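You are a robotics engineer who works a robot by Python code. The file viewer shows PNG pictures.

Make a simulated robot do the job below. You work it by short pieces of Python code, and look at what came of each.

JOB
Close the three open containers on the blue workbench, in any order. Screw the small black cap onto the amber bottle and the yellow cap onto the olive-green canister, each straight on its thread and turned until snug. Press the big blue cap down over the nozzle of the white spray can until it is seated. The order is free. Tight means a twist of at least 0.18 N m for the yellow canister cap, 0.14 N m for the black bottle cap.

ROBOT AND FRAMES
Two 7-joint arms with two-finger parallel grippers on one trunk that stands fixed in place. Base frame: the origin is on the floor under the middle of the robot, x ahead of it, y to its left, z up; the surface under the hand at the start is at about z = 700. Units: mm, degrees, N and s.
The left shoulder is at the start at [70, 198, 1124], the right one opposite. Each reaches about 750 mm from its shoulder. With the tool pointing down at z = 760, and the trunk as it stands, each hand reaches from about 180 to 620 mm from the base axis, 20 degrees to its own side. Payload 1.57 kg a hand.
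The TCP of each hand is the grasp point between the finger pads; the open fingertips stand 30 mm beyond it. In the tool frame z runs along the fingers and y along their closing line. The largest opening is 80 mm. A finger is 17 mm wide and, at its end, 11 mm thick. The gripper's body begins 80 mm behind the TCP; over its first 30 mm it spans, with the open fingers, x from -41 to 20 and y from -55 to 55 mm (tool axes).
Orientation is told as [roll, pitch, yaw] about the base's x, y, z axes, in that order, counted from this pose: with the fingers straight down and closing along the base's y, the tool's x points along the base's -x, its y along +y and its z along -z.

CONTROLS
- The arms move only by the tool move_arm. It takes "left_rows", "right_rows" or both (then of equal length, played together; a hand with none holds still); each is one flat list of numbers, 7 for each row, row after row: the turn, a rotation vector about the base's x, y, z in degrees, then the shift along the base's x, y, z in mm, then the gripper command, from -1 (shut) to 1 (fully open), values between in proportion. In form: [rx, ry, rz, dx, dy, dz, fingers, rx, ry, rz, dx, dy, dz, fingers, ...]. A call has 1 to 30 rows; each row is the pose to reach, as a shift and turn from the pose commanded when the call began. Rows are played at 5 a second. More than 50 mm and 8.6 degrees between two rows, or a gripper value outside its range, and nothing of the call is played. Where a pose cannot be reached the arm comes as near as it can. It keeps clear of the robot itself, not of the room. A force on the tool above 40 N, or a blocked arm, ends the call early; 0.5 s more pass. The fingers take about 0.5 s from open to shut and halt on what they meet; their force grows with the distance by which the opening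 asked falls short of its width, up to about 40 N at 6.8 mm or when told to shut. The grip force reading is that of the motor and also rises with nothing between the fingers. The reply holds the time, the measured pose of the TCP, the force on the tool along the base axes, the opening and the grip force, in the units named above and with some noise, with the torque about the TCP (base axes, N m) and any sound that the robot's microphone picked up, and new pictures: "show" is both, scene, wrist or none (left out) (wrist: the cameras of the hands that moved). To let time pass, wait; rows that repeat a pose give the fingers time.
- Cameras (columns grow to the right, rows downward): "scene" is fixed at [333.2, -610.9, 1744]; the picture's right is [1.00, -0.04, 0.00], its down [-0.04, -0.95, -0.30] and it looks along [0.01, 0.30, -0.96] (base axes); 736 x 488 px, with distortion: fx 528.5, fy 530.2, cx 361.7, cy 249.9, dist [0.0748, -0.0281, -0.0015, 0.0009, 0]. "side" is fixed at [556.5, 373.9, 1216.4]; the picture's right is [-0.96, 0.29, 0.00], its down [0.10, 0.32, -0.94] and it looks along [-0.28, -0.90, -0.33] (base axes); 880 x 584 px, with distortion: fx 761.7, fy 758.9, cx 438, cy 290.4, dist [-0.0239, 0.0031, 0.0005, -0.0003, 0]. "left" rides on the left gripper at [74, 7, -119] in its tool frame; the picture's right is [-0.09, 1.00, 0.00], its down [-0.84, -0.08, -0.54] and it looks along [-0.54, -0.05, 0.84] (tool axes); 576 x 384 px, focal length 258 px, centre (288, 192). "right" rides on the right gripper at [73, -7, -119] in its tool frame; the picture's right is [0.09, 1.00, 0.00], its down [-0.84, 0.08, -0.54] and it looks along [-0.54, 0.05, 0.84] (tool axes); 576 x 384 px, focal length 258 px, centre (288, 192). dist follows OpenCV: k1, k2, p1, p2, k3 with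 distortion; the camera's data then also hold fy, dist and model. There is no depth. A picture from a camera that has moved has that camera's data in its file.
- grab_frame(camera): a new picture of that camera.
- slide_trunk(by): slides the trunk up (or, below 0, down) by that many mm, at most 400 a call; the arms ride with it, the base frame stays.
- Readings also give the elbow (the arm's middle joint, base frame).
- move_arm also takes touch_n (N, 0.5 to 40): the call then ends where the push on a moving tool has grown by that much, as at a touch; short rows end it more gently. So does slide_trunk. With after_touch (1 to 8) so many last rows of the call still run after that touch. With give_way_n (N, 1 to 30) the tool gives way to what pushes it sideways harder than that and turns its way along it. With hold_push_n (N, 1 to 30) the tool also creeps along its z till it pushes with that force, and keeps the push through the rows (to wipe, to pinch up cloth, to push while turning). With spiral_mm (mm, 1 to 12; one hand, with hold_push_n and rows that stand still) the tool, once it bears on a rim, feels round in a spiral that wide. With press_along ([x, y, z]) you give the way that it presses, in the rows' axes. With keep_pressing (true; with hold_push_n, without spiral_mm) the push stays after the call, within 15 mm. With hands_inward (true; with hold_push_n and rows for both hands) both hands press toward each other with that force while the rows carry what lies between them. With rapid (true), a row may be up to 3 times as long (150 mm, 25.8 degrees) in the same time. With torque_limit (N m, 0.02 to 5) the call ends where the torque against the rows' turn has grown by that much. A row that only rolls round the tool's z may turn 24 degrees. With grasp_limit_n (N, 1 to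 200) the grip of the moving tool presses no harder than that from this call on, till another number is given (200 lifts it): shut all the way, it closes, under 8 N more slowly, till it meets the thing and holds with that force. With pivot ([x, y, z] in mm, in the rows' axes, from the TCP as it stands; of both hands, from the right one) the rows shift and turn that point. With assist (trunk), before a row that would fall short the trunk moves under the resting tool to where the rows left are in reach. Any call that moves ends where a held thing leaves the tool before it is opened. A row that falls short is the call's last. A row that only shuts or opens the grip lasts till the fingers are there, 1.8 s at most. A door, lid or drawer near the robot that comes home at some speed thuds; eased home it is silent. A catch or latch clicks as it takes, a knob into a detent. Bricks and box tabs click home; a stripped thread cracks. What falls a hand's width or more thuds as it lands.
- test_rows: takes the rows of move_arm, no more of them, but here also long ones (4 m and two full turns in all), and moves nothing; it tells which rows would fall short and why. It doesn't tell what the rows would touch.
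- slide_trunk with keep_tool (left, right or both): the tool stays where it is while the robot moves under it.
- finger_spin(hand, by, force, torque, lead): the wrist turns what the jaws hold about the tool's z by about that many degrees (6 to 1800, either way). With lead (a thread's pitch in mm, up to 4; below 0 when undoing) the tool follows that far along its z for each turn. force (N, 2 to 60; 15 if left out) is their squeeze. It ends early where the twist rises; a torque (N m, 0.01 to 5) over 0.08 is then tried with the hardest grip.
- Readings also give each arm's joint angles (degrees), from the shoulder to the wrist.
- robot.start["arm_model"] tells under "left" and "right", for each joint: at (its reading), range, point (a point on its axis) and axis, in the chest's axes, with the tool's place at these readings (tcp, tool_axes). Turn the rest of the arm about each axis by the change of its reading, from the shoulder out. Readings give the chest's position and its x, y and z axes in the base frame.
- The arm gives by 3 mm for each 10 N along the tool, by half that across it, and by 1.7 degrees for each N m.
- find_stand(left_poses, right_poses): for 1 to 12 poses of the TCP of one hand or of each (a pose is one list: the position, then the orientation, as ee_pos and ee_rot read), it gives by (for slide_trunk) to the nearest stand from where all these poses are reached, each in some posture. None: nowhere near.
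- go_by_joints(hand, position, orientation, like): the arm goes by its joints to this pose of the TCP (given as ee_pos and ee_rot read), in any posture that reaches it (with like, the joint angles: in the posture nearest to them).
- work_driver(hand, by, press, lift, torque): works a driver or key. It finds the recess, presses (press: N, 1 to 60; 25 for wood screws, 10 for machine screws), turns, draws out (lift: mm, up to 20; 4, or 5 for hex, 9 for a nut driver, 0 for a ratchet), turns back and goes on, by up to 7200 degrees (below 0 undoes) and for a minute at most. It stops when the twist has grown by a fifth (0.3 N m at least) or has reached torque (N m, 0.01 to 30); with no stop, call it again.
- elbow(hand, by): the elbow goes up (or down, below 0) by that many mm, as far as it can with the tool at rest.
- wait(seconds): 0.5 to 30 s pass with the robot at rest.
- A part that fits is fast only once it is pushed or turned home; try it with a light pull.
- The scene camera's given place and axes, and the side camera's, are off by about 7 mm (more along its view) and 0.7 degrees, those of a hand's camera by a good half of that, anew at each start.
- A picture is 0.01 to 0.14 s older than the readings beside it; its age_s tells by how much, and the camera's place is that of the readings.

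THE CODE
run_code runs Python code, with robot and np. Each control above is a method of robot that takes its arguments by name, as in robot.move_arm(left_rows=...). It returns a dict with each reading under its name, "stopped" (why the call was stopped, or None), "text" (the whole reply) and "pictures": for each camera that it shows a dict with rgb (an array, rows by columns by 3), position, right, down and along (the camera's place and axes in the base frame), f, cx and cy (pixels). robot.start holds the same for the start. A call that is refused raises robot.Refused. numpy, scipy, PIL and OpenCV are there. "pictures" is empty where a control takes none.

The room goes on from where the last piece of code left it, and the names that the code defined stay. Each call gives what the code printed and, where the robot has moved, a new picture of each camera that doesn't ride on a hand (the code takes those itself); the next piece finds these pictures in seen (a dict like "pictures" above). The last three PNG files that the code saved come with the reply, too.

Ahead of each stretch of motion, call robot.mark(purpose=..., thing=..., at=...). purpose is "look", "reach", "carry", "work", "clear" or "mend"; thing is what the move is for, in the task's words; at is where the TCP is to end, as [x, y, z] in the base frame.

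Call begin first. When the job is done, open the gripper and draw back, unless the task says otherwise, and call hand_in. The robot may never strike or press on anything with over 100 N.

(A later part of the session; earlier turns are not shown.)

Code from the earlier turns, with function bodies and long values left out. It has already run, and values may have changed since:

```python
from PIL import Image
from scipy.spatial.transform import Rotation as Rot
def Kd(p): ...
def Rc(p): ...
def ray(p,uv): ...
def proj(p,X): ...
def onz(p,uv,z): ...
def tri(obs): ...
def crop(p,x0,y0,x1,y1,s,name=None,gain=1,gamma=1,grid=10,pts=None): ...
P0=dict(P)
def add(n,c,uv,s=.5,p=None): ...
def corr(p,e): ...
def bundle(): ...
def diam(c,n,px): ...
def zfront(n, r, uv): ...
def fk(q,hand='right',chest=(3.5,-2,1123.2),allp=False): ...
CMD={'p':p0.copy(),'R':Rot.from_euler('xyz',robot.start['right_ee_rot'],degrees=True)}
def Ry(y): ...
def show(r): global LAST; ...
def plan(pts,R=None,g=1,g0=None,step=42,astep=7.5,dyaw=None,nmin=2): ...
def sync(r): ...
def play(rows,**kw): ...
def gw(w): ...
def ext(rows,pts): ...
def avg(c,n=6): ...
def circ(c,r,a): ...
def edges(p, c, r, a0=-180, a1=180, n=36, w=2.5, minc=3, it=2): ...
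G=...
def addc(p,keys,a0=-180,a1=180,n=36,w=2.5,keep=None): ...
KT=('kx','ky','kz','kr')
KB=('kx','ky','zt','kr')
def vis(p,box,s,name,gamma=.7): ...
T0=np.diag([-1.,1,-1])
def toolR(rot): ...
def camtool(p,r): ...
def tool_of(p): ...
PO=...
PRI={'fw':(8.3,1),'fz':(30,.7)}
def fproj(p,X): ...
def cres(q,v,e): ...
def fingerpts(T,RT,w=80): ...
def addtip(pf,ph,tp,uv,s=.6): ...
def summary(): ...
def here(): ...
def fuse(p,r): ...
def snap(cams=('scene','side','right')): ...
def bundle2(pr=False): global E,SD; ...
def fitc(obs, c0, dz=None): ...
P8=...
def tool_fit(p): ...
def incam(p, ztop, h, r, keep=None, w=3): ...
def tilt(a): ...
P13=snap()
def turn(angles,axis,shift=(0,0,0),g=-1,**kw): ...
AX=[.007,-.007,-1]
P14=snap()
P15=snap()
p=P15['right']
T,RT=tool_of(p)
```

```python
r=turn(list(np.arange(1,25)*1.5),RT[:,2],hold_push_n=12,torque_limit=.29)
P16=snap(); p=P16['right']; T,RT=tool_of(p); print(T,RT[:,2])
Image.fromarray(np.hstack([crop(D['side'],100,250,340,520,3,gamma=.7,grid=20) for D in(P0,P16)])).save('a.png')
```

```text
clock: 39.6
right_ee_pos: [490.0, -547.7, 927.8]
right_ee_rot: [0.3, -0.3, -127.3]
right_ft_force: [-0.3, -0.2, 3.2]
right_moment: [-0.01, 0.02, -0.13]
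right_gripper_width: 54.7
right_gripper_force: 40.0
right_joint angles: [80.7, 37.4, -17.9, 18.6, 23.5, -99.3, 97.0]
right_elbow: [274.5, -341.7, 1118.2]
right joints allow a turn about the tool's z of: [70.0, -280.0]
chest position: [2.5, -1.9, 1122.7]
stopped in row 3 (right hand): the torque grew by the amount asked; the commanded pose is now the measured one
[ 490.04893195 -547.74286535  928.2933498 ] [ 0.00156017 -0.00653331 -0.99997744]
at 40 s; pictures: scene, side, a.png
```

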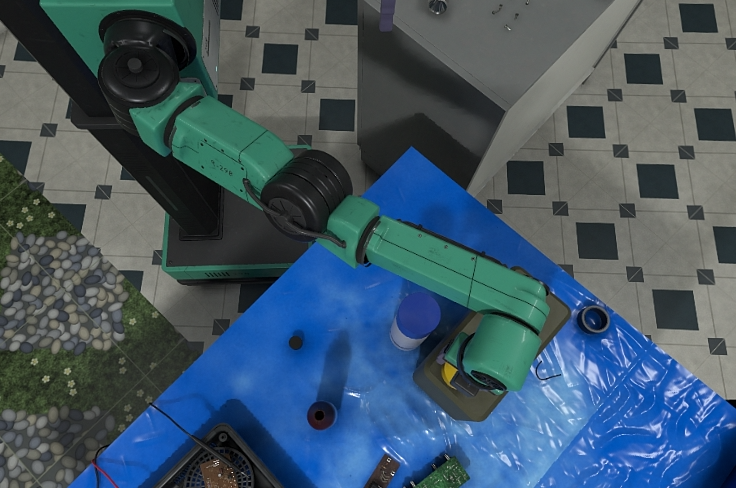

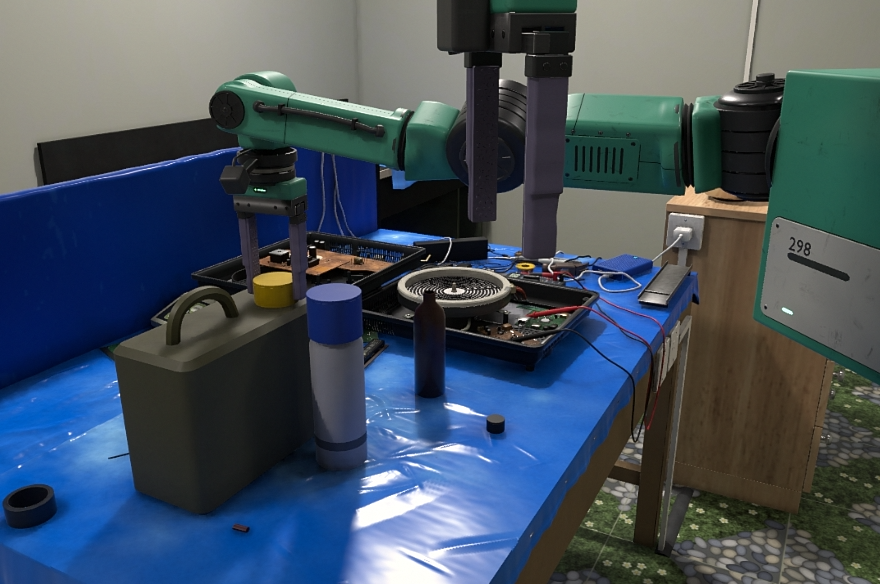

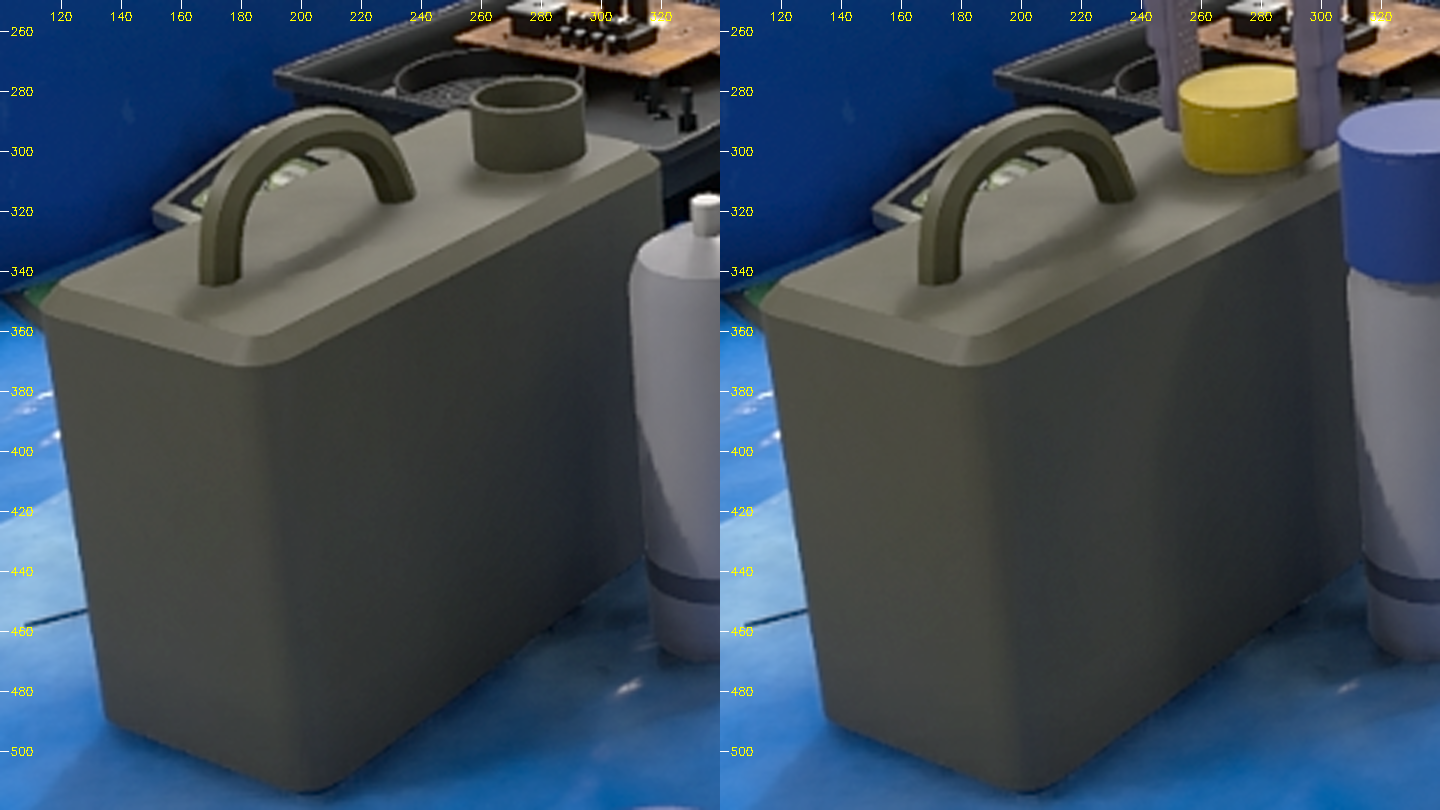

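```python
robot.mark(purpose='clear',thing='yellow cap',at=[G['nx']-3,G['ny']+3,975])
r=play([0,0,0,0,0,1.5,gw(76)])
CMD['p']=here(); CMD['R']=Rot.from_euler('xyz',r['right_ee_rot'],degrees=True)
tgt=[G['kx'],G['ky'],775]
yaw0=r['right_ee_rot'][2]
rows=plan([[488.5,-546.3,962],[465,-541,985],[370,-515,975],[265,-483,915],[G['kx']+3,G['ky'],840],tgt],None,gw(76),dyaw=25-yaw0,astep=8.3,step=40)
A=np.array(rows).reshape(-1,7); n=len(A)
A[:,6]=np.interp(np.arange(n),[7,n-5],[gw(76),gw(46)])
# end exactly upright
for i in range(n):
    f=A[i,2]/A[-1,2]; Ri=Rot.from_rotvec((Ry(yaw0)*CMD['R'].inv()).as_rotvec()*f); A[i,:3]=(Ry(f*(25-yaw0))*Ri).as_rotvec(degrees=True) if i<n-1 else (Ry(25)*CMD['R'].inv()).as_rotvec(degrees=True)
rows=[float(x) for x in A.ravel()]; print(A.round(1))
print(robot.test_rows(right_rows=rows+rows[-7:-2]+[rows[-2]-43,0])['text'])
```

```text
clock: 40.4
right_ee_pos: [491.4, -549.0, 929.1]
right_ee_rot: [0.2, -0.2, -127.3]
right_ft_force: [0.7, -0.4, 0.0]
right_moment: [0.02, 0.02, 0.01]
right_gripper_width: 75.8
right_gripper_force: 0.0
right_joint angles: [80.8, 37.3, -17.9, 18.7, 23.5, -99.5, 97.0]
right_elbow: [274.5, -341.7, 1118.2]
right joints allow a turn about the tool's z of: [70.0, -280.0]
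chest position: [3.0, -2.2, 1122.9]
[[ 0.000e+00  0.000e+00  2.000e+00 -1.000e-01  1.000e-01  6.000e+00
   9.000e-01]
 [ 0.000e+00  0.000e+00  8.100e+00 -1.300e+00  1.200e+00  2.380e+01
   9.000e-01]
 [ 0.000e+00  0.000e+00  1.620e+01 -9.200e+00  3.900e+00  4.550e+01
   9.000e-01]
 [ 0.000e+00  0.000e+00  2.430e+01 -2.900e+01  8.200e+00  5.620e+01
   9.000e-01]
 [ 1.000e-01  0.000e+00  3.240e+01 -5.200e+01  1.410e+01  5.510e+01
   9.000e-01]
 [ 1.000e-01  0.000e+00  4.050e+01 -7.490e+01  2.030e+01  5.300e+01
   9.000e-01]
 [ 1.000e-01  0.000e+00  4.860e+01 -9.770e+01  2.680e+01  5.000e+01
   9.000e-01]
 [ 1.000e-01  1.000e-01  5.670e+01 -1.203e+02  3.330e+01  4.640e+01
   9.000e-01]
 [ 1.000e-01  1.000e-01  6.480e+01 -1.424e+02  3.980e+01  4.050e+01
   8.000e-01]
 [ 1.000e-01  1.000e-01  7.290e+01 -1.635e+02  4.640e+01  3.140e+01
   7.000e-01]
 [ 1.000e-01  1.000e-01  8.100e+01 -1.835e+02  5.270e+01  2.020e+01
   6.000e-01]
 [ 1.000e-01  1.000e-01  8.910e+01 -2.025e+02  5.860e+01  7.000e+00
   6.000e-01]
 [ 1.000e-01  2.000e-01  9.720e+01 -2.202e+02  6.390e+01 -8.000e+00
   5.000e-01]
 [ 1.000e-01  2.000e-01  1.053e+02 -2.363e+02  6.820e+01 -2.500e+01
   4.000e-01]
 [ 1.000e-01  2.000e-01  1.134e+02 -2.505e+02  7.190e+01 -4.380e+01
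   3.000e-01]
 [ 1.000e-01  3.000e-01  1.215e+02 -2.621e+02  7.470e+01 -6.440e+01
   2.000e-01]
 [ 1.000e-01  3.000e-01  1.296e+02 -2.687e+02  7.610e+01 -8.710e+01
   1.000e-01]
 [ 1.000e-01  3.000e-01  1.377e+02 -2.705e+02  7.610e+01 -1.109e+02
   1.000e-01]
 [ 1.000e-01  4.000e-01  1.458e+02 -2.716e+02  7.610e+01 -1.347e+02
   1.000e-01]
 [ 0.000e+00  4.000e-01  1.507e+02 -2.719e+02  7.610e+01 -1.490e+02
   1.000e-01]
 [ 0.000e+00  4.000e-01  1.523e+02 -2.719e+02  7.610e+01 -1.537e+02
   1.000e-01]]
every row is in reach
at 40 s; pictures: scene, side
```

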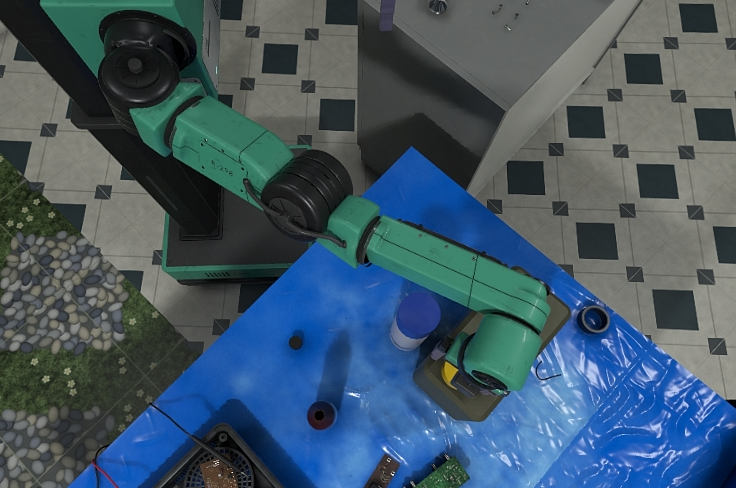

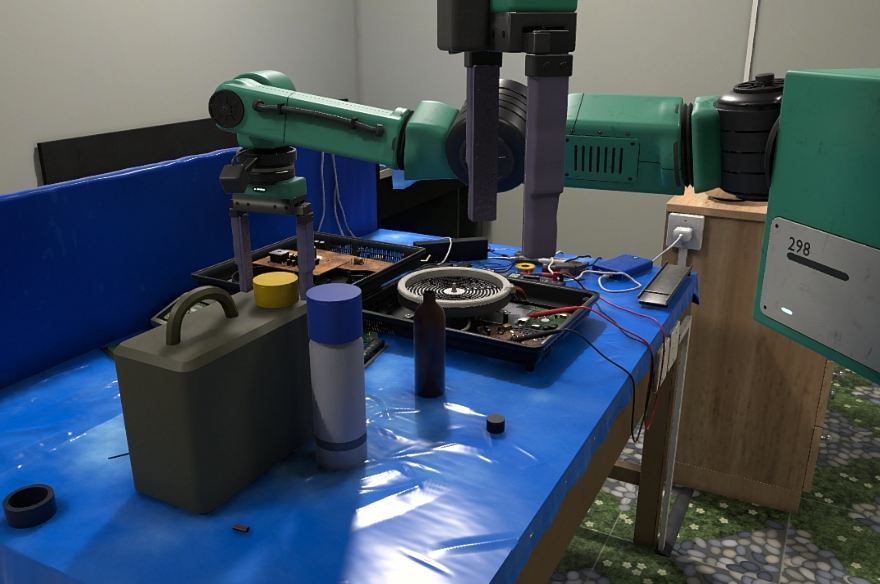

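```python
robot.mark(purpose='reach',thing='small black cap',at=[G['kx'],G['ky'],732])
r=play(rows)
P17=snap(); p=P17['right']; print(tool_of(p)[0])
addc(p,KT,n=36,w=4); bundle2(); summary(); print(tool_fit(p)[0])
vis(p,(220,90,360,200),8,'a.png'); crop(p,0,0,576,384,2,'b.png',gamma=.7,grid=0); crop(P17['side'],230,255,460,365,6,'c.png',gamma=.7);
```

```text
clock: 45.0
right_ee_pos: [217.0, -471.4, 775.8]
right_ee_rot: [0.5, 0.1, 25.0]
right_ft_force: [0.6, -0.7, 0.1]
right_moment: [-0.01, -0.01, 0.0]
right_gripper_width: 46.3
right_gripper_force: 0.0
right_joint angles: [60.9, -7.4, 93.8, 104.4, -60.4, -90.5, -122.9]
right_elbow: [285.3, -195.6, 997.9]
right joints allow a turn about the tool's z of: [300.0, -80.0]
chest position: [2.5, -1.8, 1122.3]
[ 216.66541677 -470.51564563  775.34350553]
cost 99.5
{'scene': [-0.9, 0.54, 20.8, 0.08, -0.36, 0.31], 'side': [-4.66, -4.19, -7.73, 0.06, -0.07, -0.04], 'left': [1.43, 0.09, -2.99, -0.08, -0.3, 0.14], 'right': [-0.81, -2.45, 6.42, 0.21, 0.22, 0.26]}
zt=699.3  bx=494.7  by=-240.1  bz=752.0  br=32.1  yx=317.6  yy=-388.2  yz=727.9  yr=27.7  kx=218.9  ky=-472.6  kz=715.7  kr=12.4  cx=431.0  cy=-462.1  crz=871.1  crr=28.0  cnz=893.0  cnr=5.8  cr=32.2  cs1=728.0  cs2=740.0  nx=491.1  ny=-547.9  nz=915.4  nr=22.9  nri=20.6  nbz=888.5  ox=272.8  oy=-604.6  oz=858.6  ori=7.0  fw=8.1  fz=29.1  rx=562.9  ry=-349.5  rz=702.3  hx=430.6  hy=-461.3  hz=958.1  hb=904.8  ax=493.3  ay=-549.3  ab=925.4  atx=492.9  aty=-549.1  az=954.6  a2x=491.7  a2y=-548.2  a2b=916.0  a2tx=491.4  a2ty=-547.9  a2z=944.8
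[ 216.85657337 -470.27764817  775.51600098]
at 45 s; pictures: scene, side, a.png, b.png, c.png
```

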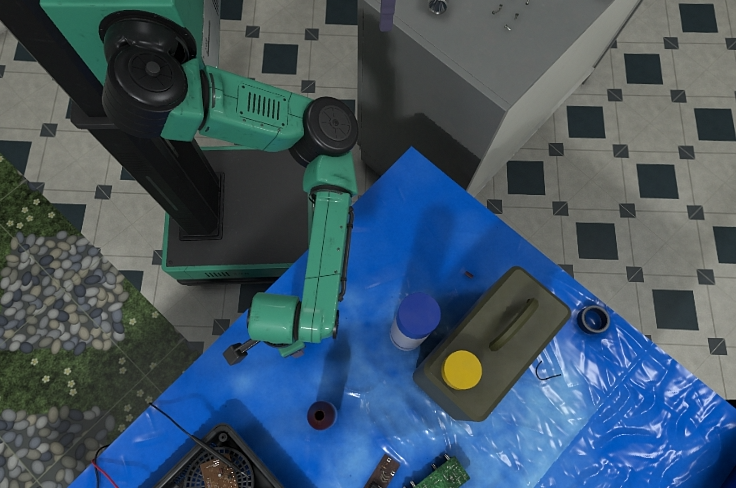

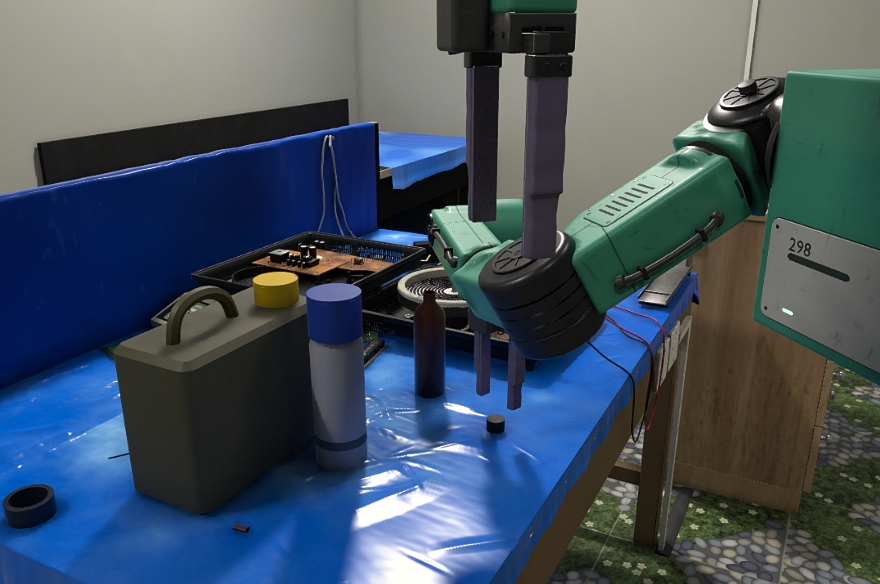

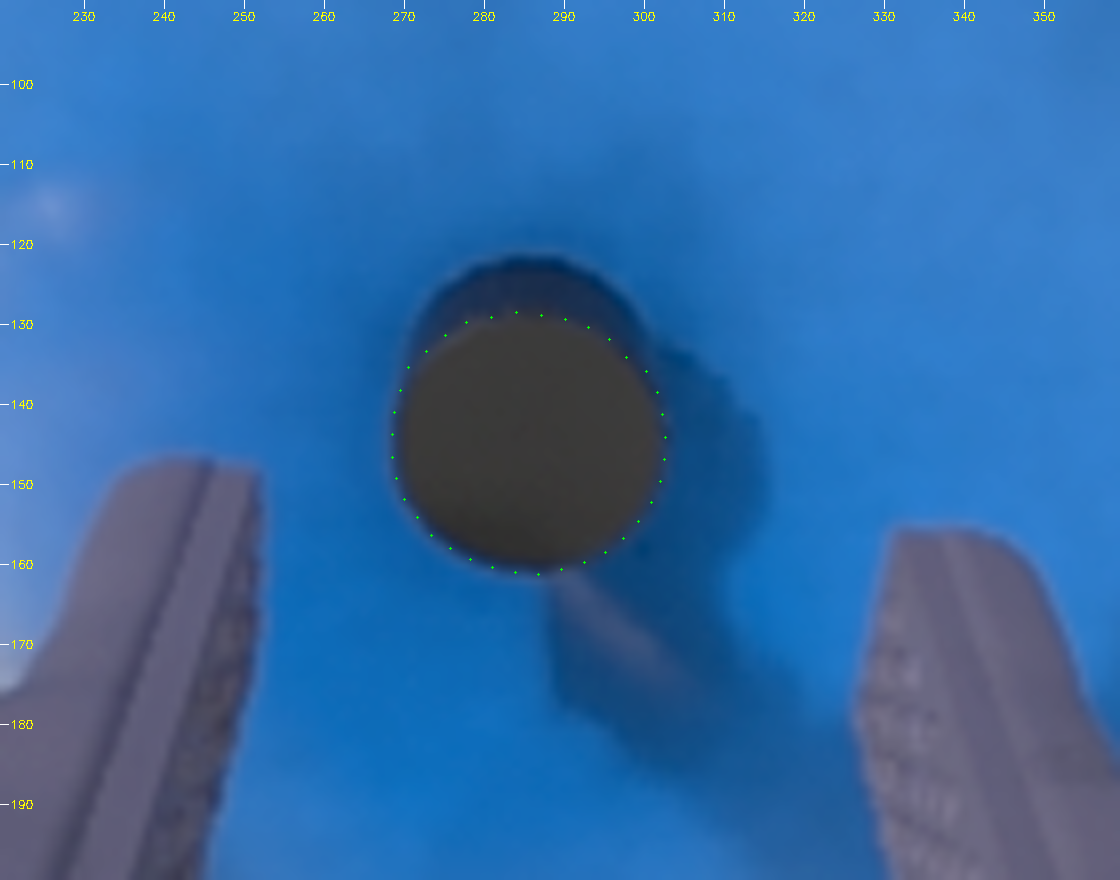

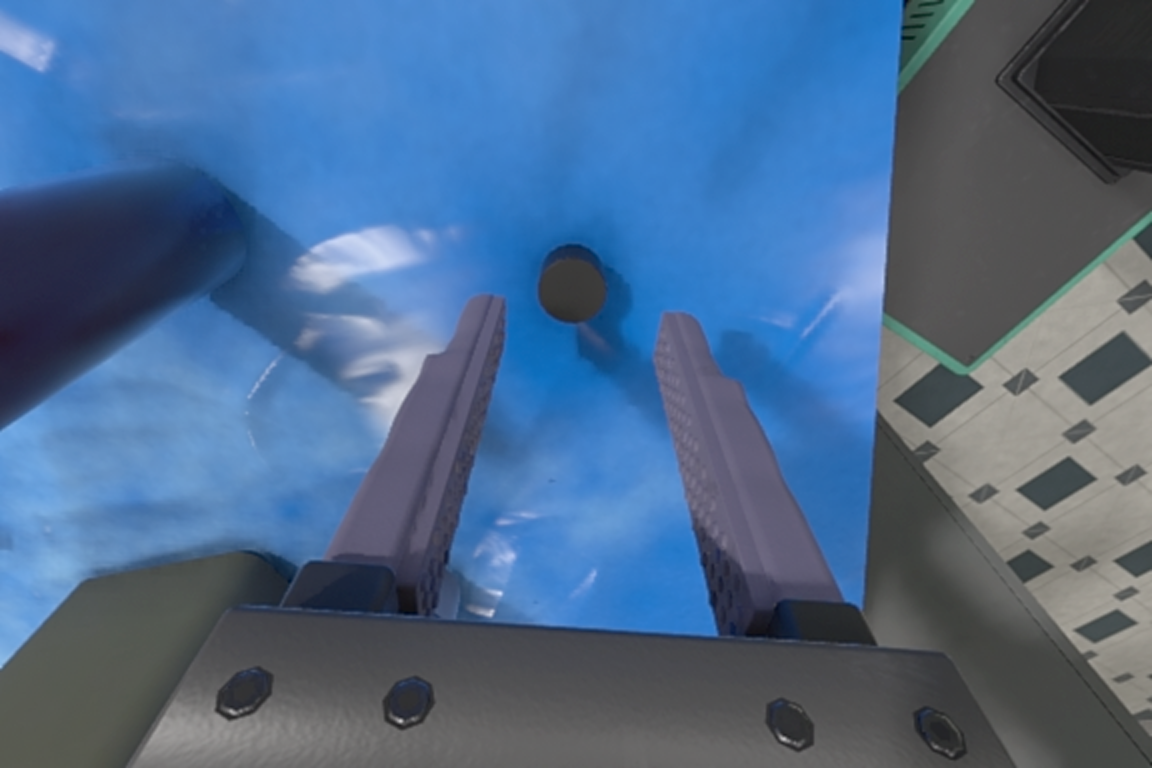

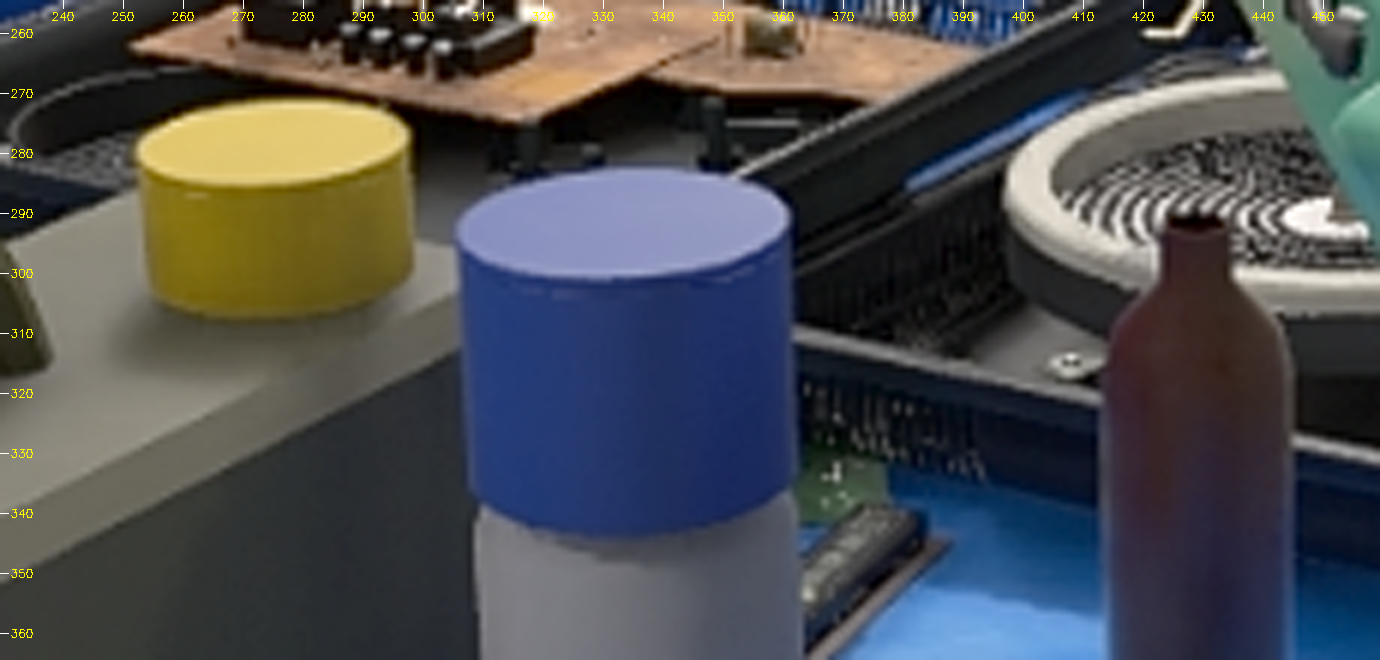

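```python
np.set_printoptions(suppress=True,precision=3)
T,RT=tool_fit(p); print(T,RT[:,2],fk(r['right_joint angles'],chest=r['chest position']))
CMD['p']=T; CMD['R']=Rot.from_matrix(RT@T0)
tgt=[G['kx'],G['ky'],734]
r=play(plan([[tgt[0],tgt[1],755],tgt],Ry(25),gw(46),step=15))
P18=snap(); p=P18['right']; T,RT=tool_of(p); print(T,RT[:,2])
a,b,e=incam(p,G['kz']-T[2],16.4,12.4,w=4); print(a,b); crop(p,220,110,360,220,8,'a.png',gamma=.7,pts=e);
addc(p,KT,n=36,w=4);addc(p,KB,-50,50,12,w=3); bundle2(); T,RT=tool_fit(p); print(T,RT.T@(np.array([G['kx'],G['ky'],G['kz']])-T),G['zt'],G['kr'])
```

```text
[ 216.857 -470.278  775.516] [-0.005  0.008 -1.   ] (array([ 215.916, -470.545,  776.06 ]), array([[-0.907, -0.422, -0.003],
       [-0.422,  0.906,  0.006],
       [ 0.   ,  0.006, -1.   ]]))
clock: 46.3
right_ee_pos: [218.7, -475.8, 733.1]
right_ee_rot: [-0.1, 0.0, 25.2]
right_ft_force: [-0.5, -0.2, -0.7]
right_moment: [0.02, 0.02, 0.0]
right_gripper_width: 46.3
right_gripper_force: 0.1
right_joint angles: [58.1, -6.8, 98.0, 99.1, -56.5, -84.5, -121.6]
right_elbow: [279.7, -194.5, 987.9]
right joints allow a turn about the tool's z of: [300.0, -150.0]
chest position: [3.5, -1.5, 1121.4]
[ 218.857 -474.179  732.709] [ 0.001 -0.002 -1.   ]
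(array([  1.57,   0.58, -19.05]), np.float64(0.21)) (array([  1.65,   0.59, -19.17]), np.float64(0.18))
cost 104.9
[ 218.603 -473.753  732.91 ] [-0.758  0.548 17.464] 699.2569052010219 12.309270150025478
at 46 s; pictures: scene, side, a.png
```

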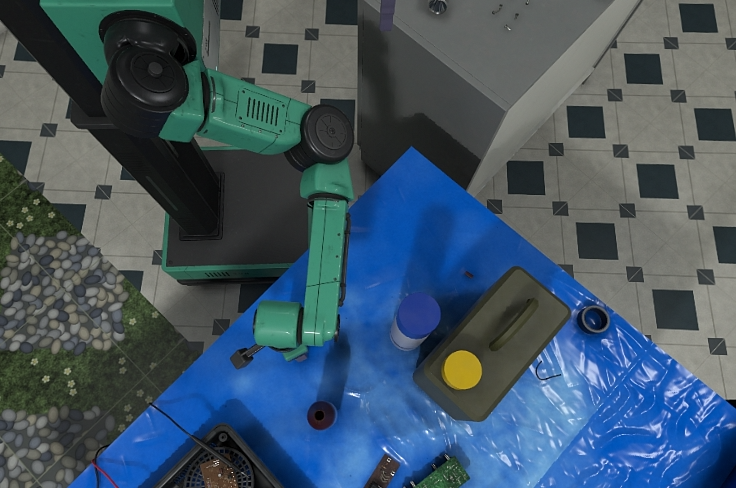

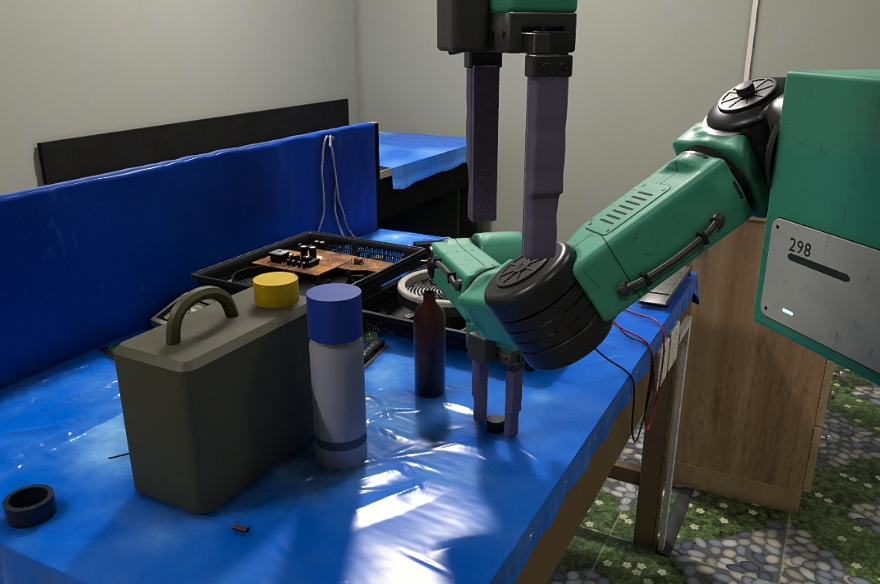

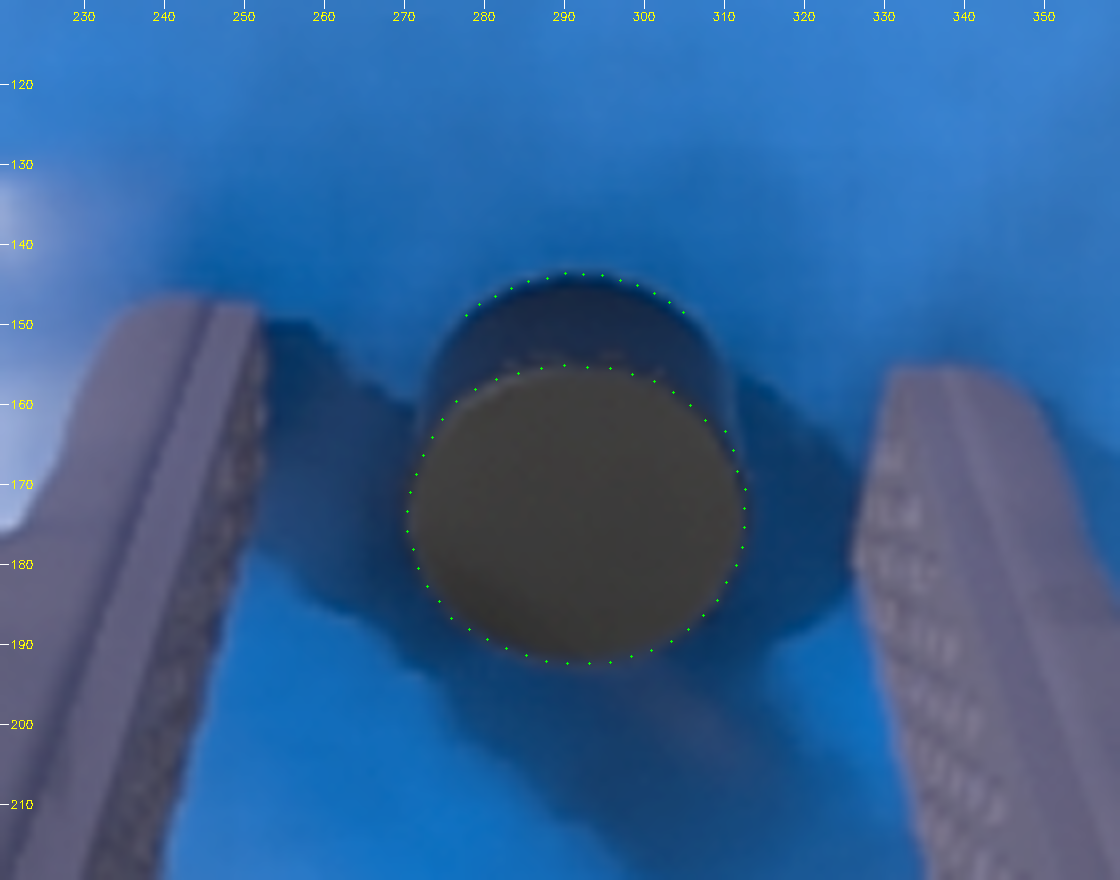

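```python
d=RT@np.array([-.75,.6,1.3])
r=play([0,0,0,*map(float,d),gw(34),0,0,0,*map(float,d),-1])
P19=snap(); p=P19['right']; T,RT=tool_of(p); print(T,RT[:,2])
a,b,e=incam(p,G['kz']-T[2],16.4,12.27,w=4); print(a,b); crop(p,220,110,360,220,8,'a.png',gamma=.7,pts=e); crop(P19['side'],460,390,530,450,12,'b.png',gamma=.7);
CMD['p']=T
rows=plan([[T[0],T[1],775],[228,-495,865],[255,-560,908],[G['ox']-3,G['oy']+7,908],[G['ox'],G['oy'],903]],Ry(50),-1,step=32)
A=rows[-7:]
for tot in (270,300,320,340):
    more=[]
    for a in (0,90,180,tot): more+=[0,0,A[2]-a,A[3],A[4],A[5]-24,-1]
    print(tot,robot.test_rows(right_rows=rows+more)['text'])
```

```text
clock: 47.0
right_ee_pos: [219.0, -473.3, 732.9]
right_ee_rot: [-0.5, 0.3, 25.3]
right_ft_force: [1.2, 0.0, 3.2]
right_moment: [0.05, 0.01, 0.02]
right_gripper_width: 23.4
right_gripper_force: 40.5
right_joint angles: [58.0, -7.5, 97.9, 99.6, -56.4, -84.0, -121.3]
right_elbow: [281.1, -195.1, 985.4]
right joints allow a turn about the tool's z of: [300.0, -150.0]
chest position: [3.4, -1.1, 1121.5]
[ 218.737 -472.145  733.143] [-0.   -0.01 -1.  ]
(array([ -0.32,  -0.23, -17.27]), np.float64(0.32)) (array([ -0.04,  -0.18, -17.71]), np.float64(0.28))
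270 every row is in reach
300 every row is in reach
320 right hand would fall short: row 15 (row 15: joint 7 at its end (1 is at the shoulder); short by 0.0 mm and 10.0 degrees; another posture of the arm reaches the last pose; with assist the robot looks for a place from which the rows are in reach)
340 right hand would fall short: row 15 (row 15: joint 7 at its end (1 is at the shoulder); short by 1.0 mm and 30.0 degrees; another posture of the arm reaches the last pose; with assist the robot looks for a place from which the rows are in reach)
at 47 s; pictures: scene, side, a.png, b.png
```

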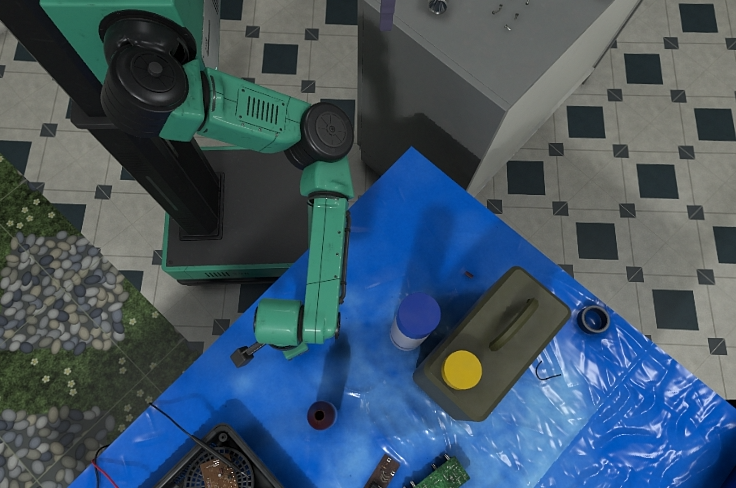

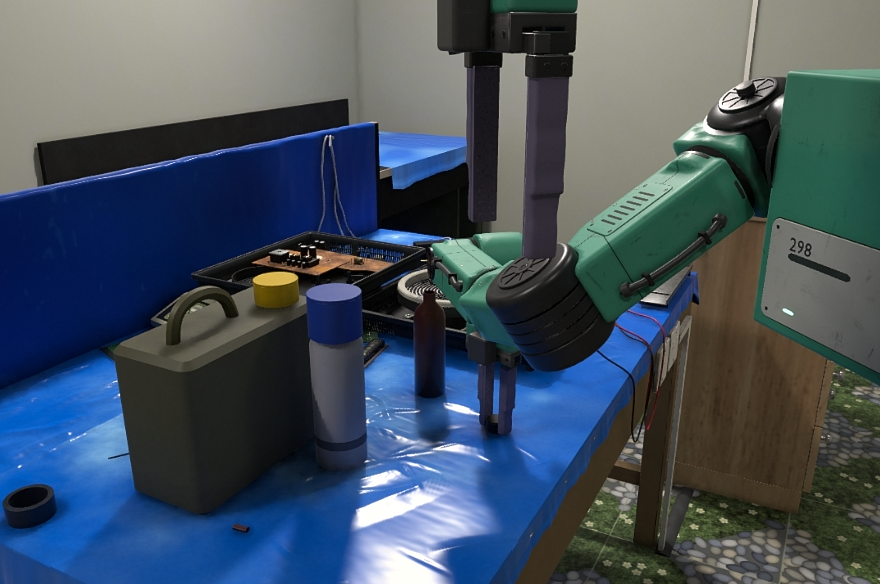

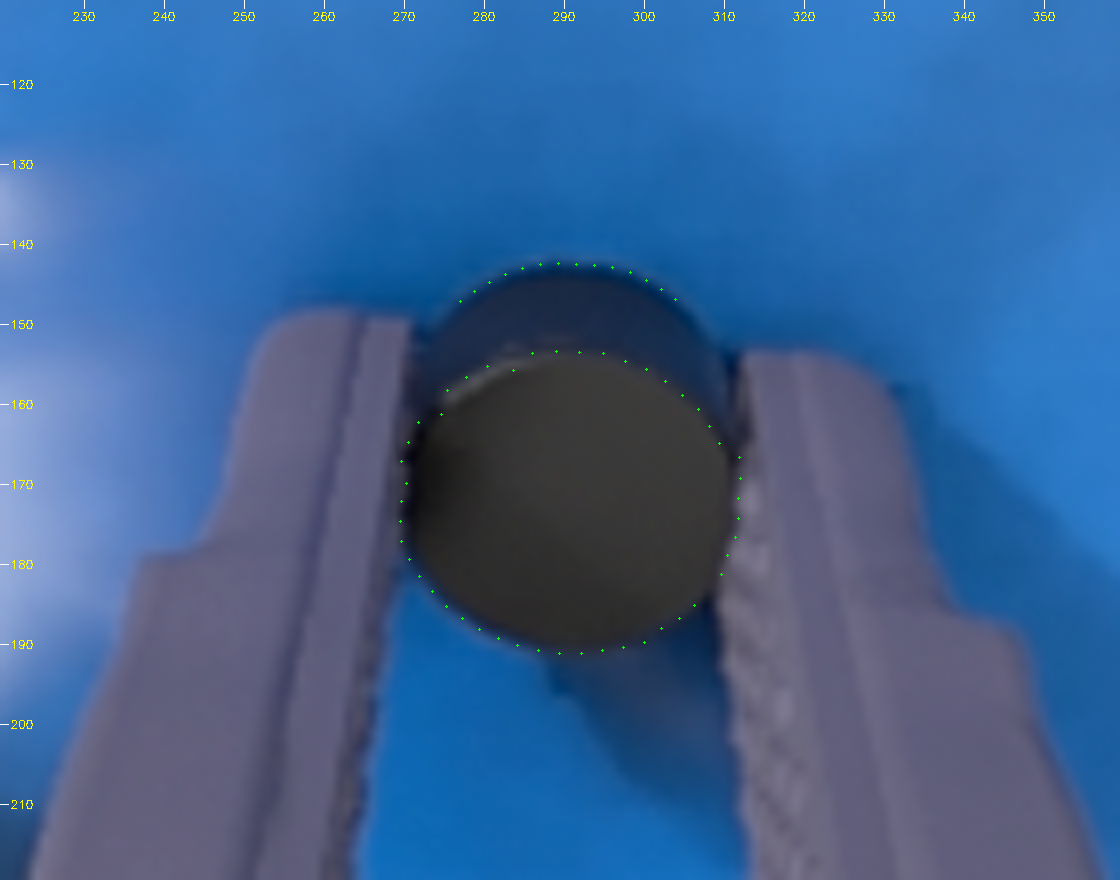

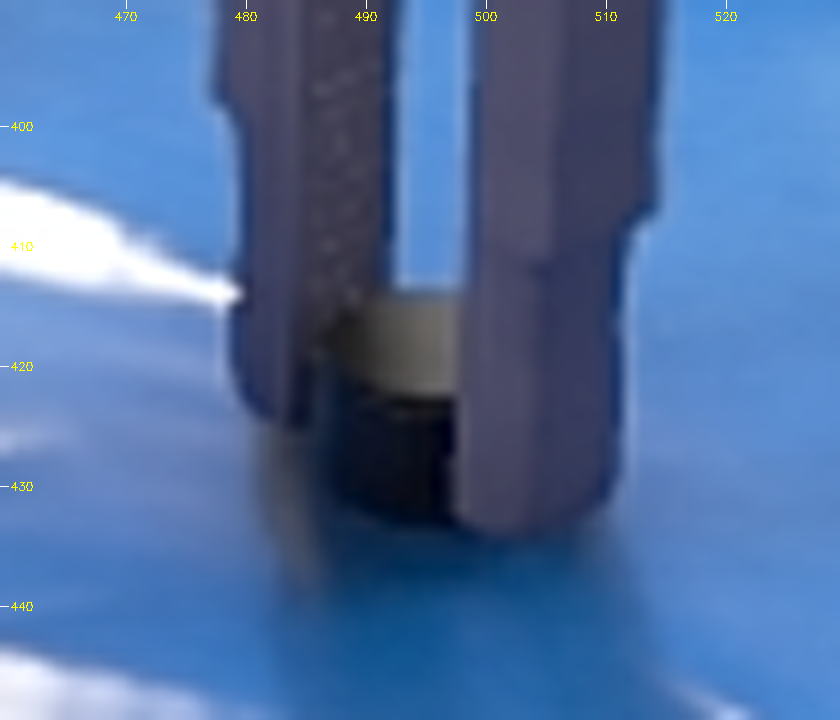

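```python
CMD['p']=T-[0,0,1.5]
for yw in (72,62,50):
    rows=plan([[T[0],T[1],775],[228,-495,865],[255,-560,912],[G['ox']-3,G['oy']+7,912],[G['ox'],G['oy'],906]],Ry(yw),-1,step=32)
    A=rows[-7:]; more=[]
    for a in (0,90,180,270,yw+250): more+=[0,0,A[2]-a,A[3],A[4],A[5]-26,-1]
    t=robot.test_rows(right_rows=rows+more)['text']; print(yw,t)
    if 'every row' in t: break
robot.mark(purpose='carry',thing='small black cap',at=[G['ox'],G['oy'],882])
r=play(rows)
P20=snap(); p=P20['right']; T,RT=tool_of(p); print(T,RT[:,2],fk(r['right_joint angles'],chest=r['chest position']))
crop(p,0,0,576,384,2,'a.png',gamma=.7,grid=0); crop(P20['side'],390,240,470,330,10,'b.png',gamma=.6);crop(p,230,60,350,200,8,'c.png',gamma=.6);
```

```text
72 every row is in reach
clock: 49.6
right_ee_pos: [273.9, -606.3, 906.5]
right_ee_rot: [-0.5, -0.2, 72.0]
right_ft_force: [0.2, -0.5, -0.2]
right_moment: [-0.02, 0.03, 0.03]
right_gripper_width: 23.4
right_gripper_force: 39.9
right_joint angles: [74.5, 23.4, 76.6, 66.9, -68.1, -101.7, -158.3]
right_elbow: [281.4, -324.6, 1067.1]
right joints allow a turn about the tool's z of: [330.0, -10.0]
chest position: [3.7, -2.0, 1121.6]
[ 273.244 -606.438  906.782] [ 0.009  0.    -1.   ] (array([ 272.488, -605.685,  907.35 ]), array([[-0.308, -0.951,  0.012],
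       [-0.951,  0.308, -0.001],
       [-0.003, -0.012, -1.   ]]))
at 50 s; pictures: scene, side, a.png, b.png, c.png
```

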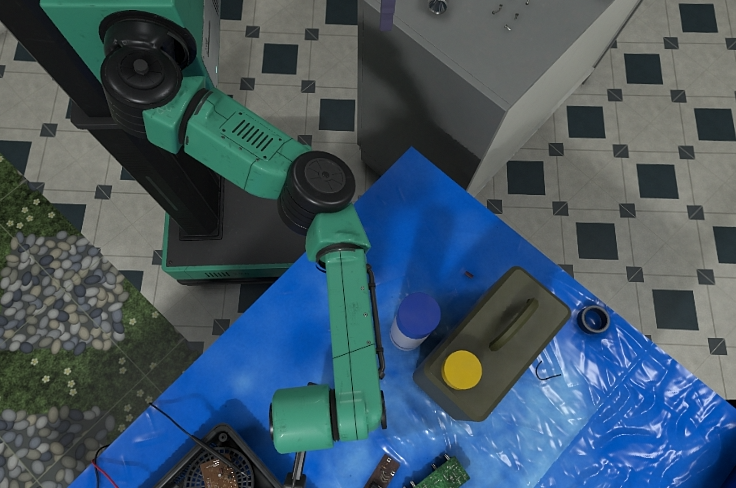

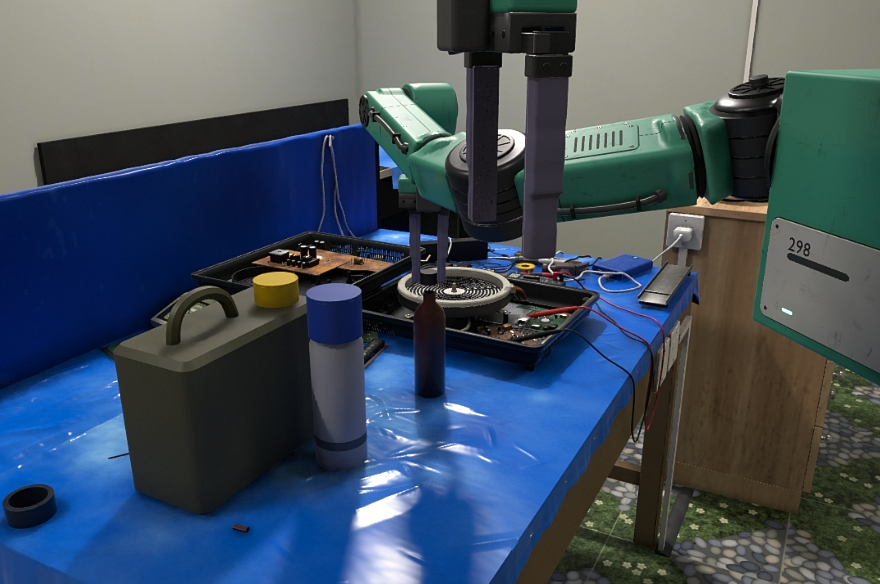

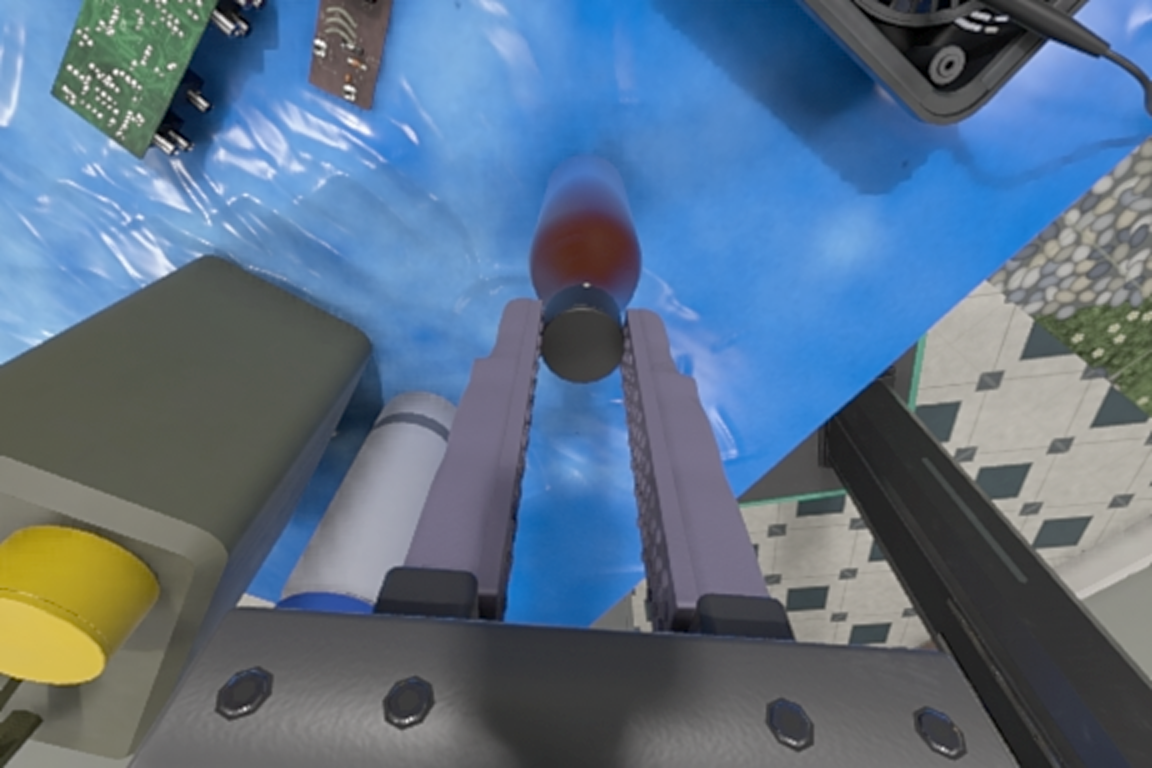

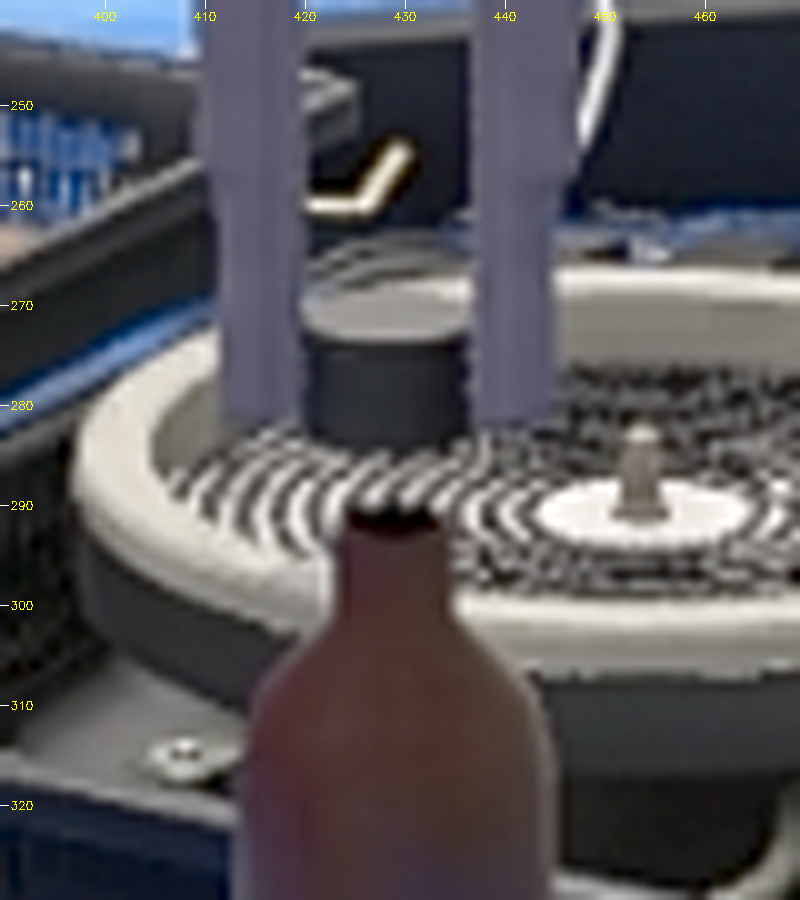

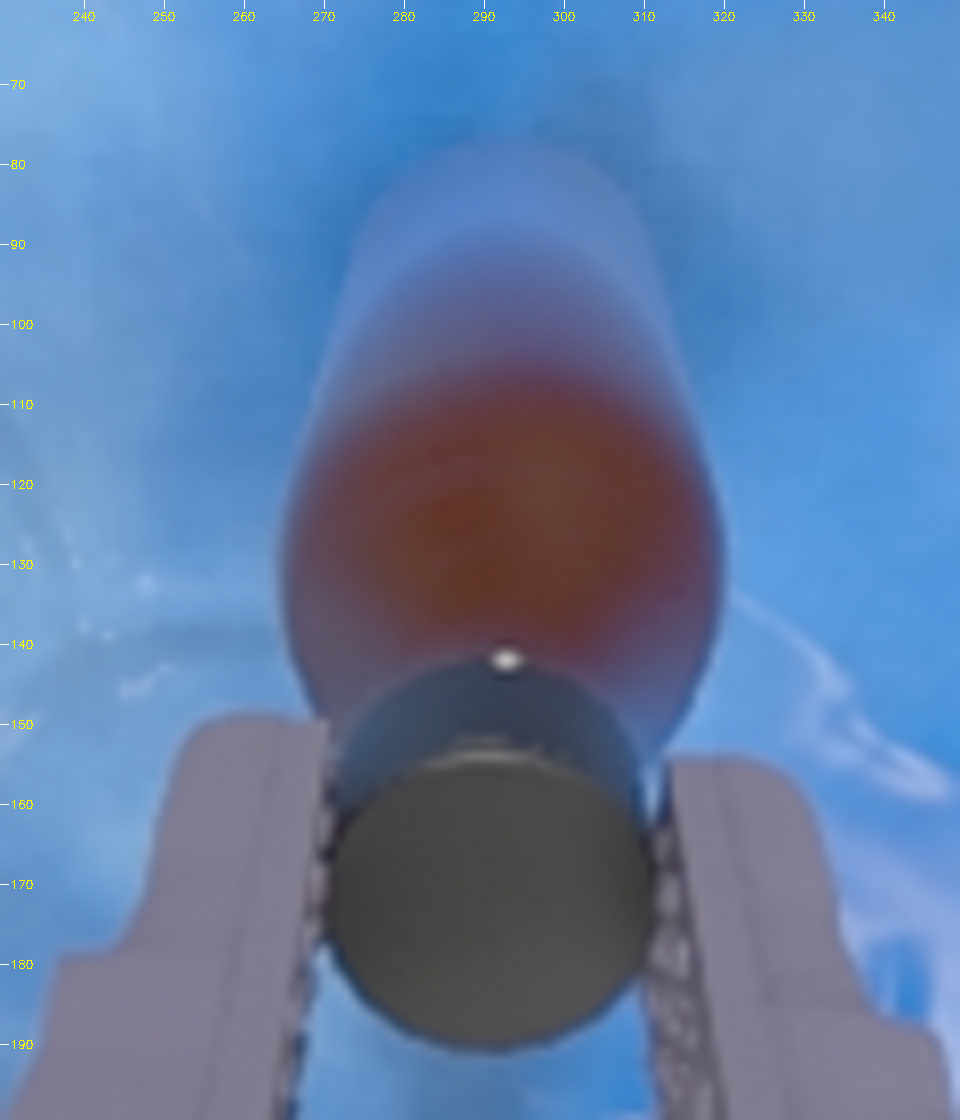

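```python
s=P20['side']; sc=P20['scene']; ct=T+RT@[0,0,17.4]
G.update(gx=G['nx'],gy=G['ny'],gz=918.5,c2x=G['cx']+.3,c2y=G['cy'],c2z=923,cs2=735,obr=22.8,obz=703,qx=ct[0],qy=ct[1],qz=ct[2],osz=825,osr=22.7)
GT=('gx','gy','gz','yr');ST=('c2x','c2y','cs2','cr');C2=('c2x','c2y','c2z','br');QT=('qx','qy','qz','kr');OS=('ox','oy','osz','osr')
addc(s,GT);addc(sc,GT);addc(p,GT,w=3);addc(s,C2);addc(sc,C2)
addc(s,ST,-70,70,16);addc(p,ST,-60,60,14,w=2,keep=lambda e:e[:,0]<221);addc(P8['right'],ST,-60,60,16,w=2)
addc(p,QT,w=3,keep=lambda e:e[:,1]>160)
addc(p,OS,75,110,8,w=3);addc(p,OS,-110,-75,8,w=3);addc(P0['scene'],OS,90,270,16,w=2); PRI['osz']=(825,2)
PO.append((s,('qx','qy','qz'),(427.95,271.0),.3))
bundle2(); summary(); T,RT=tool_fit(p); print(T,RT[:,2],T+RT@[0,0,33.8],{k:round(SD[k],2) for k in('ox','oy','qx','qy')})
vis(p,(0,60,350,350),4,'a.png');
```

```text
cost 120.2
{'scene': [-1.66, 0.67, 20.47, 0.09, -0.4, 0.39], 'side': [-4.33, -4.22, -7.66, 0.06, -0.05, -0.05], 'left': [1.43, 0.02, -3.25, -0.08, -0.31, 0.16], 'right': [-0.91, -2.31, 6.17, 0.18, 0.18, 0.29]}
zt=699.3  bx=494.6  by=-240.1  bz=752.1  br=32.1  yx=317.6  yy=-388.4  yz=727.9  yr=27.8  kx=219.1  ky=-473.0  kz=715.5  kr=12.3  cx=431.1  cy=-462.3  crz=871.2  crr=28.0  cnz=893.1  cnr=5.8  cr=32.4  cs1=728.0  cs2=740.5  nx=491.3  ny=-547.9  nz=915.5  nr=22.9  nri=20.6  nbz=888.6  ox=272.8  oy=-605.0  oz=858.5  ori=7.0  fw=8.1  fz=29.0  rx=563.0  ry=-349.5  rz=702.4  hx=430.6  hy=-461.4  hz=958.2  hb=904.9  ax=493.5  ay=-549.3  ab=925.5  atx=493.0  aty=-549.1  az=954.7  a2x=491.9  a2y=-548.2  a2b=916.1  a2tx=491.5  a2ty=-547.9  a2z=944.9  gx=490.8  gy=-547.8  gz=919.3  c2x=431.6  c2y=-462.7  c2z=924.1  obr=22.8  obz=703.0  qx=273.5  qy=-606.4  qz=889.7  osz=823.2  osr=22.1
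[ 273.23  -606.205  907.02 ] [ 0.009  0.001 -1.   ] [ 273.526 -606.18   873.222] {'ox': np.float64(0.33), 'oy': np.float64(0.38), 'qx': np.float64(0.34), 'qy': np.float64(0.47)}
at 50 s; pictures: a.png
```

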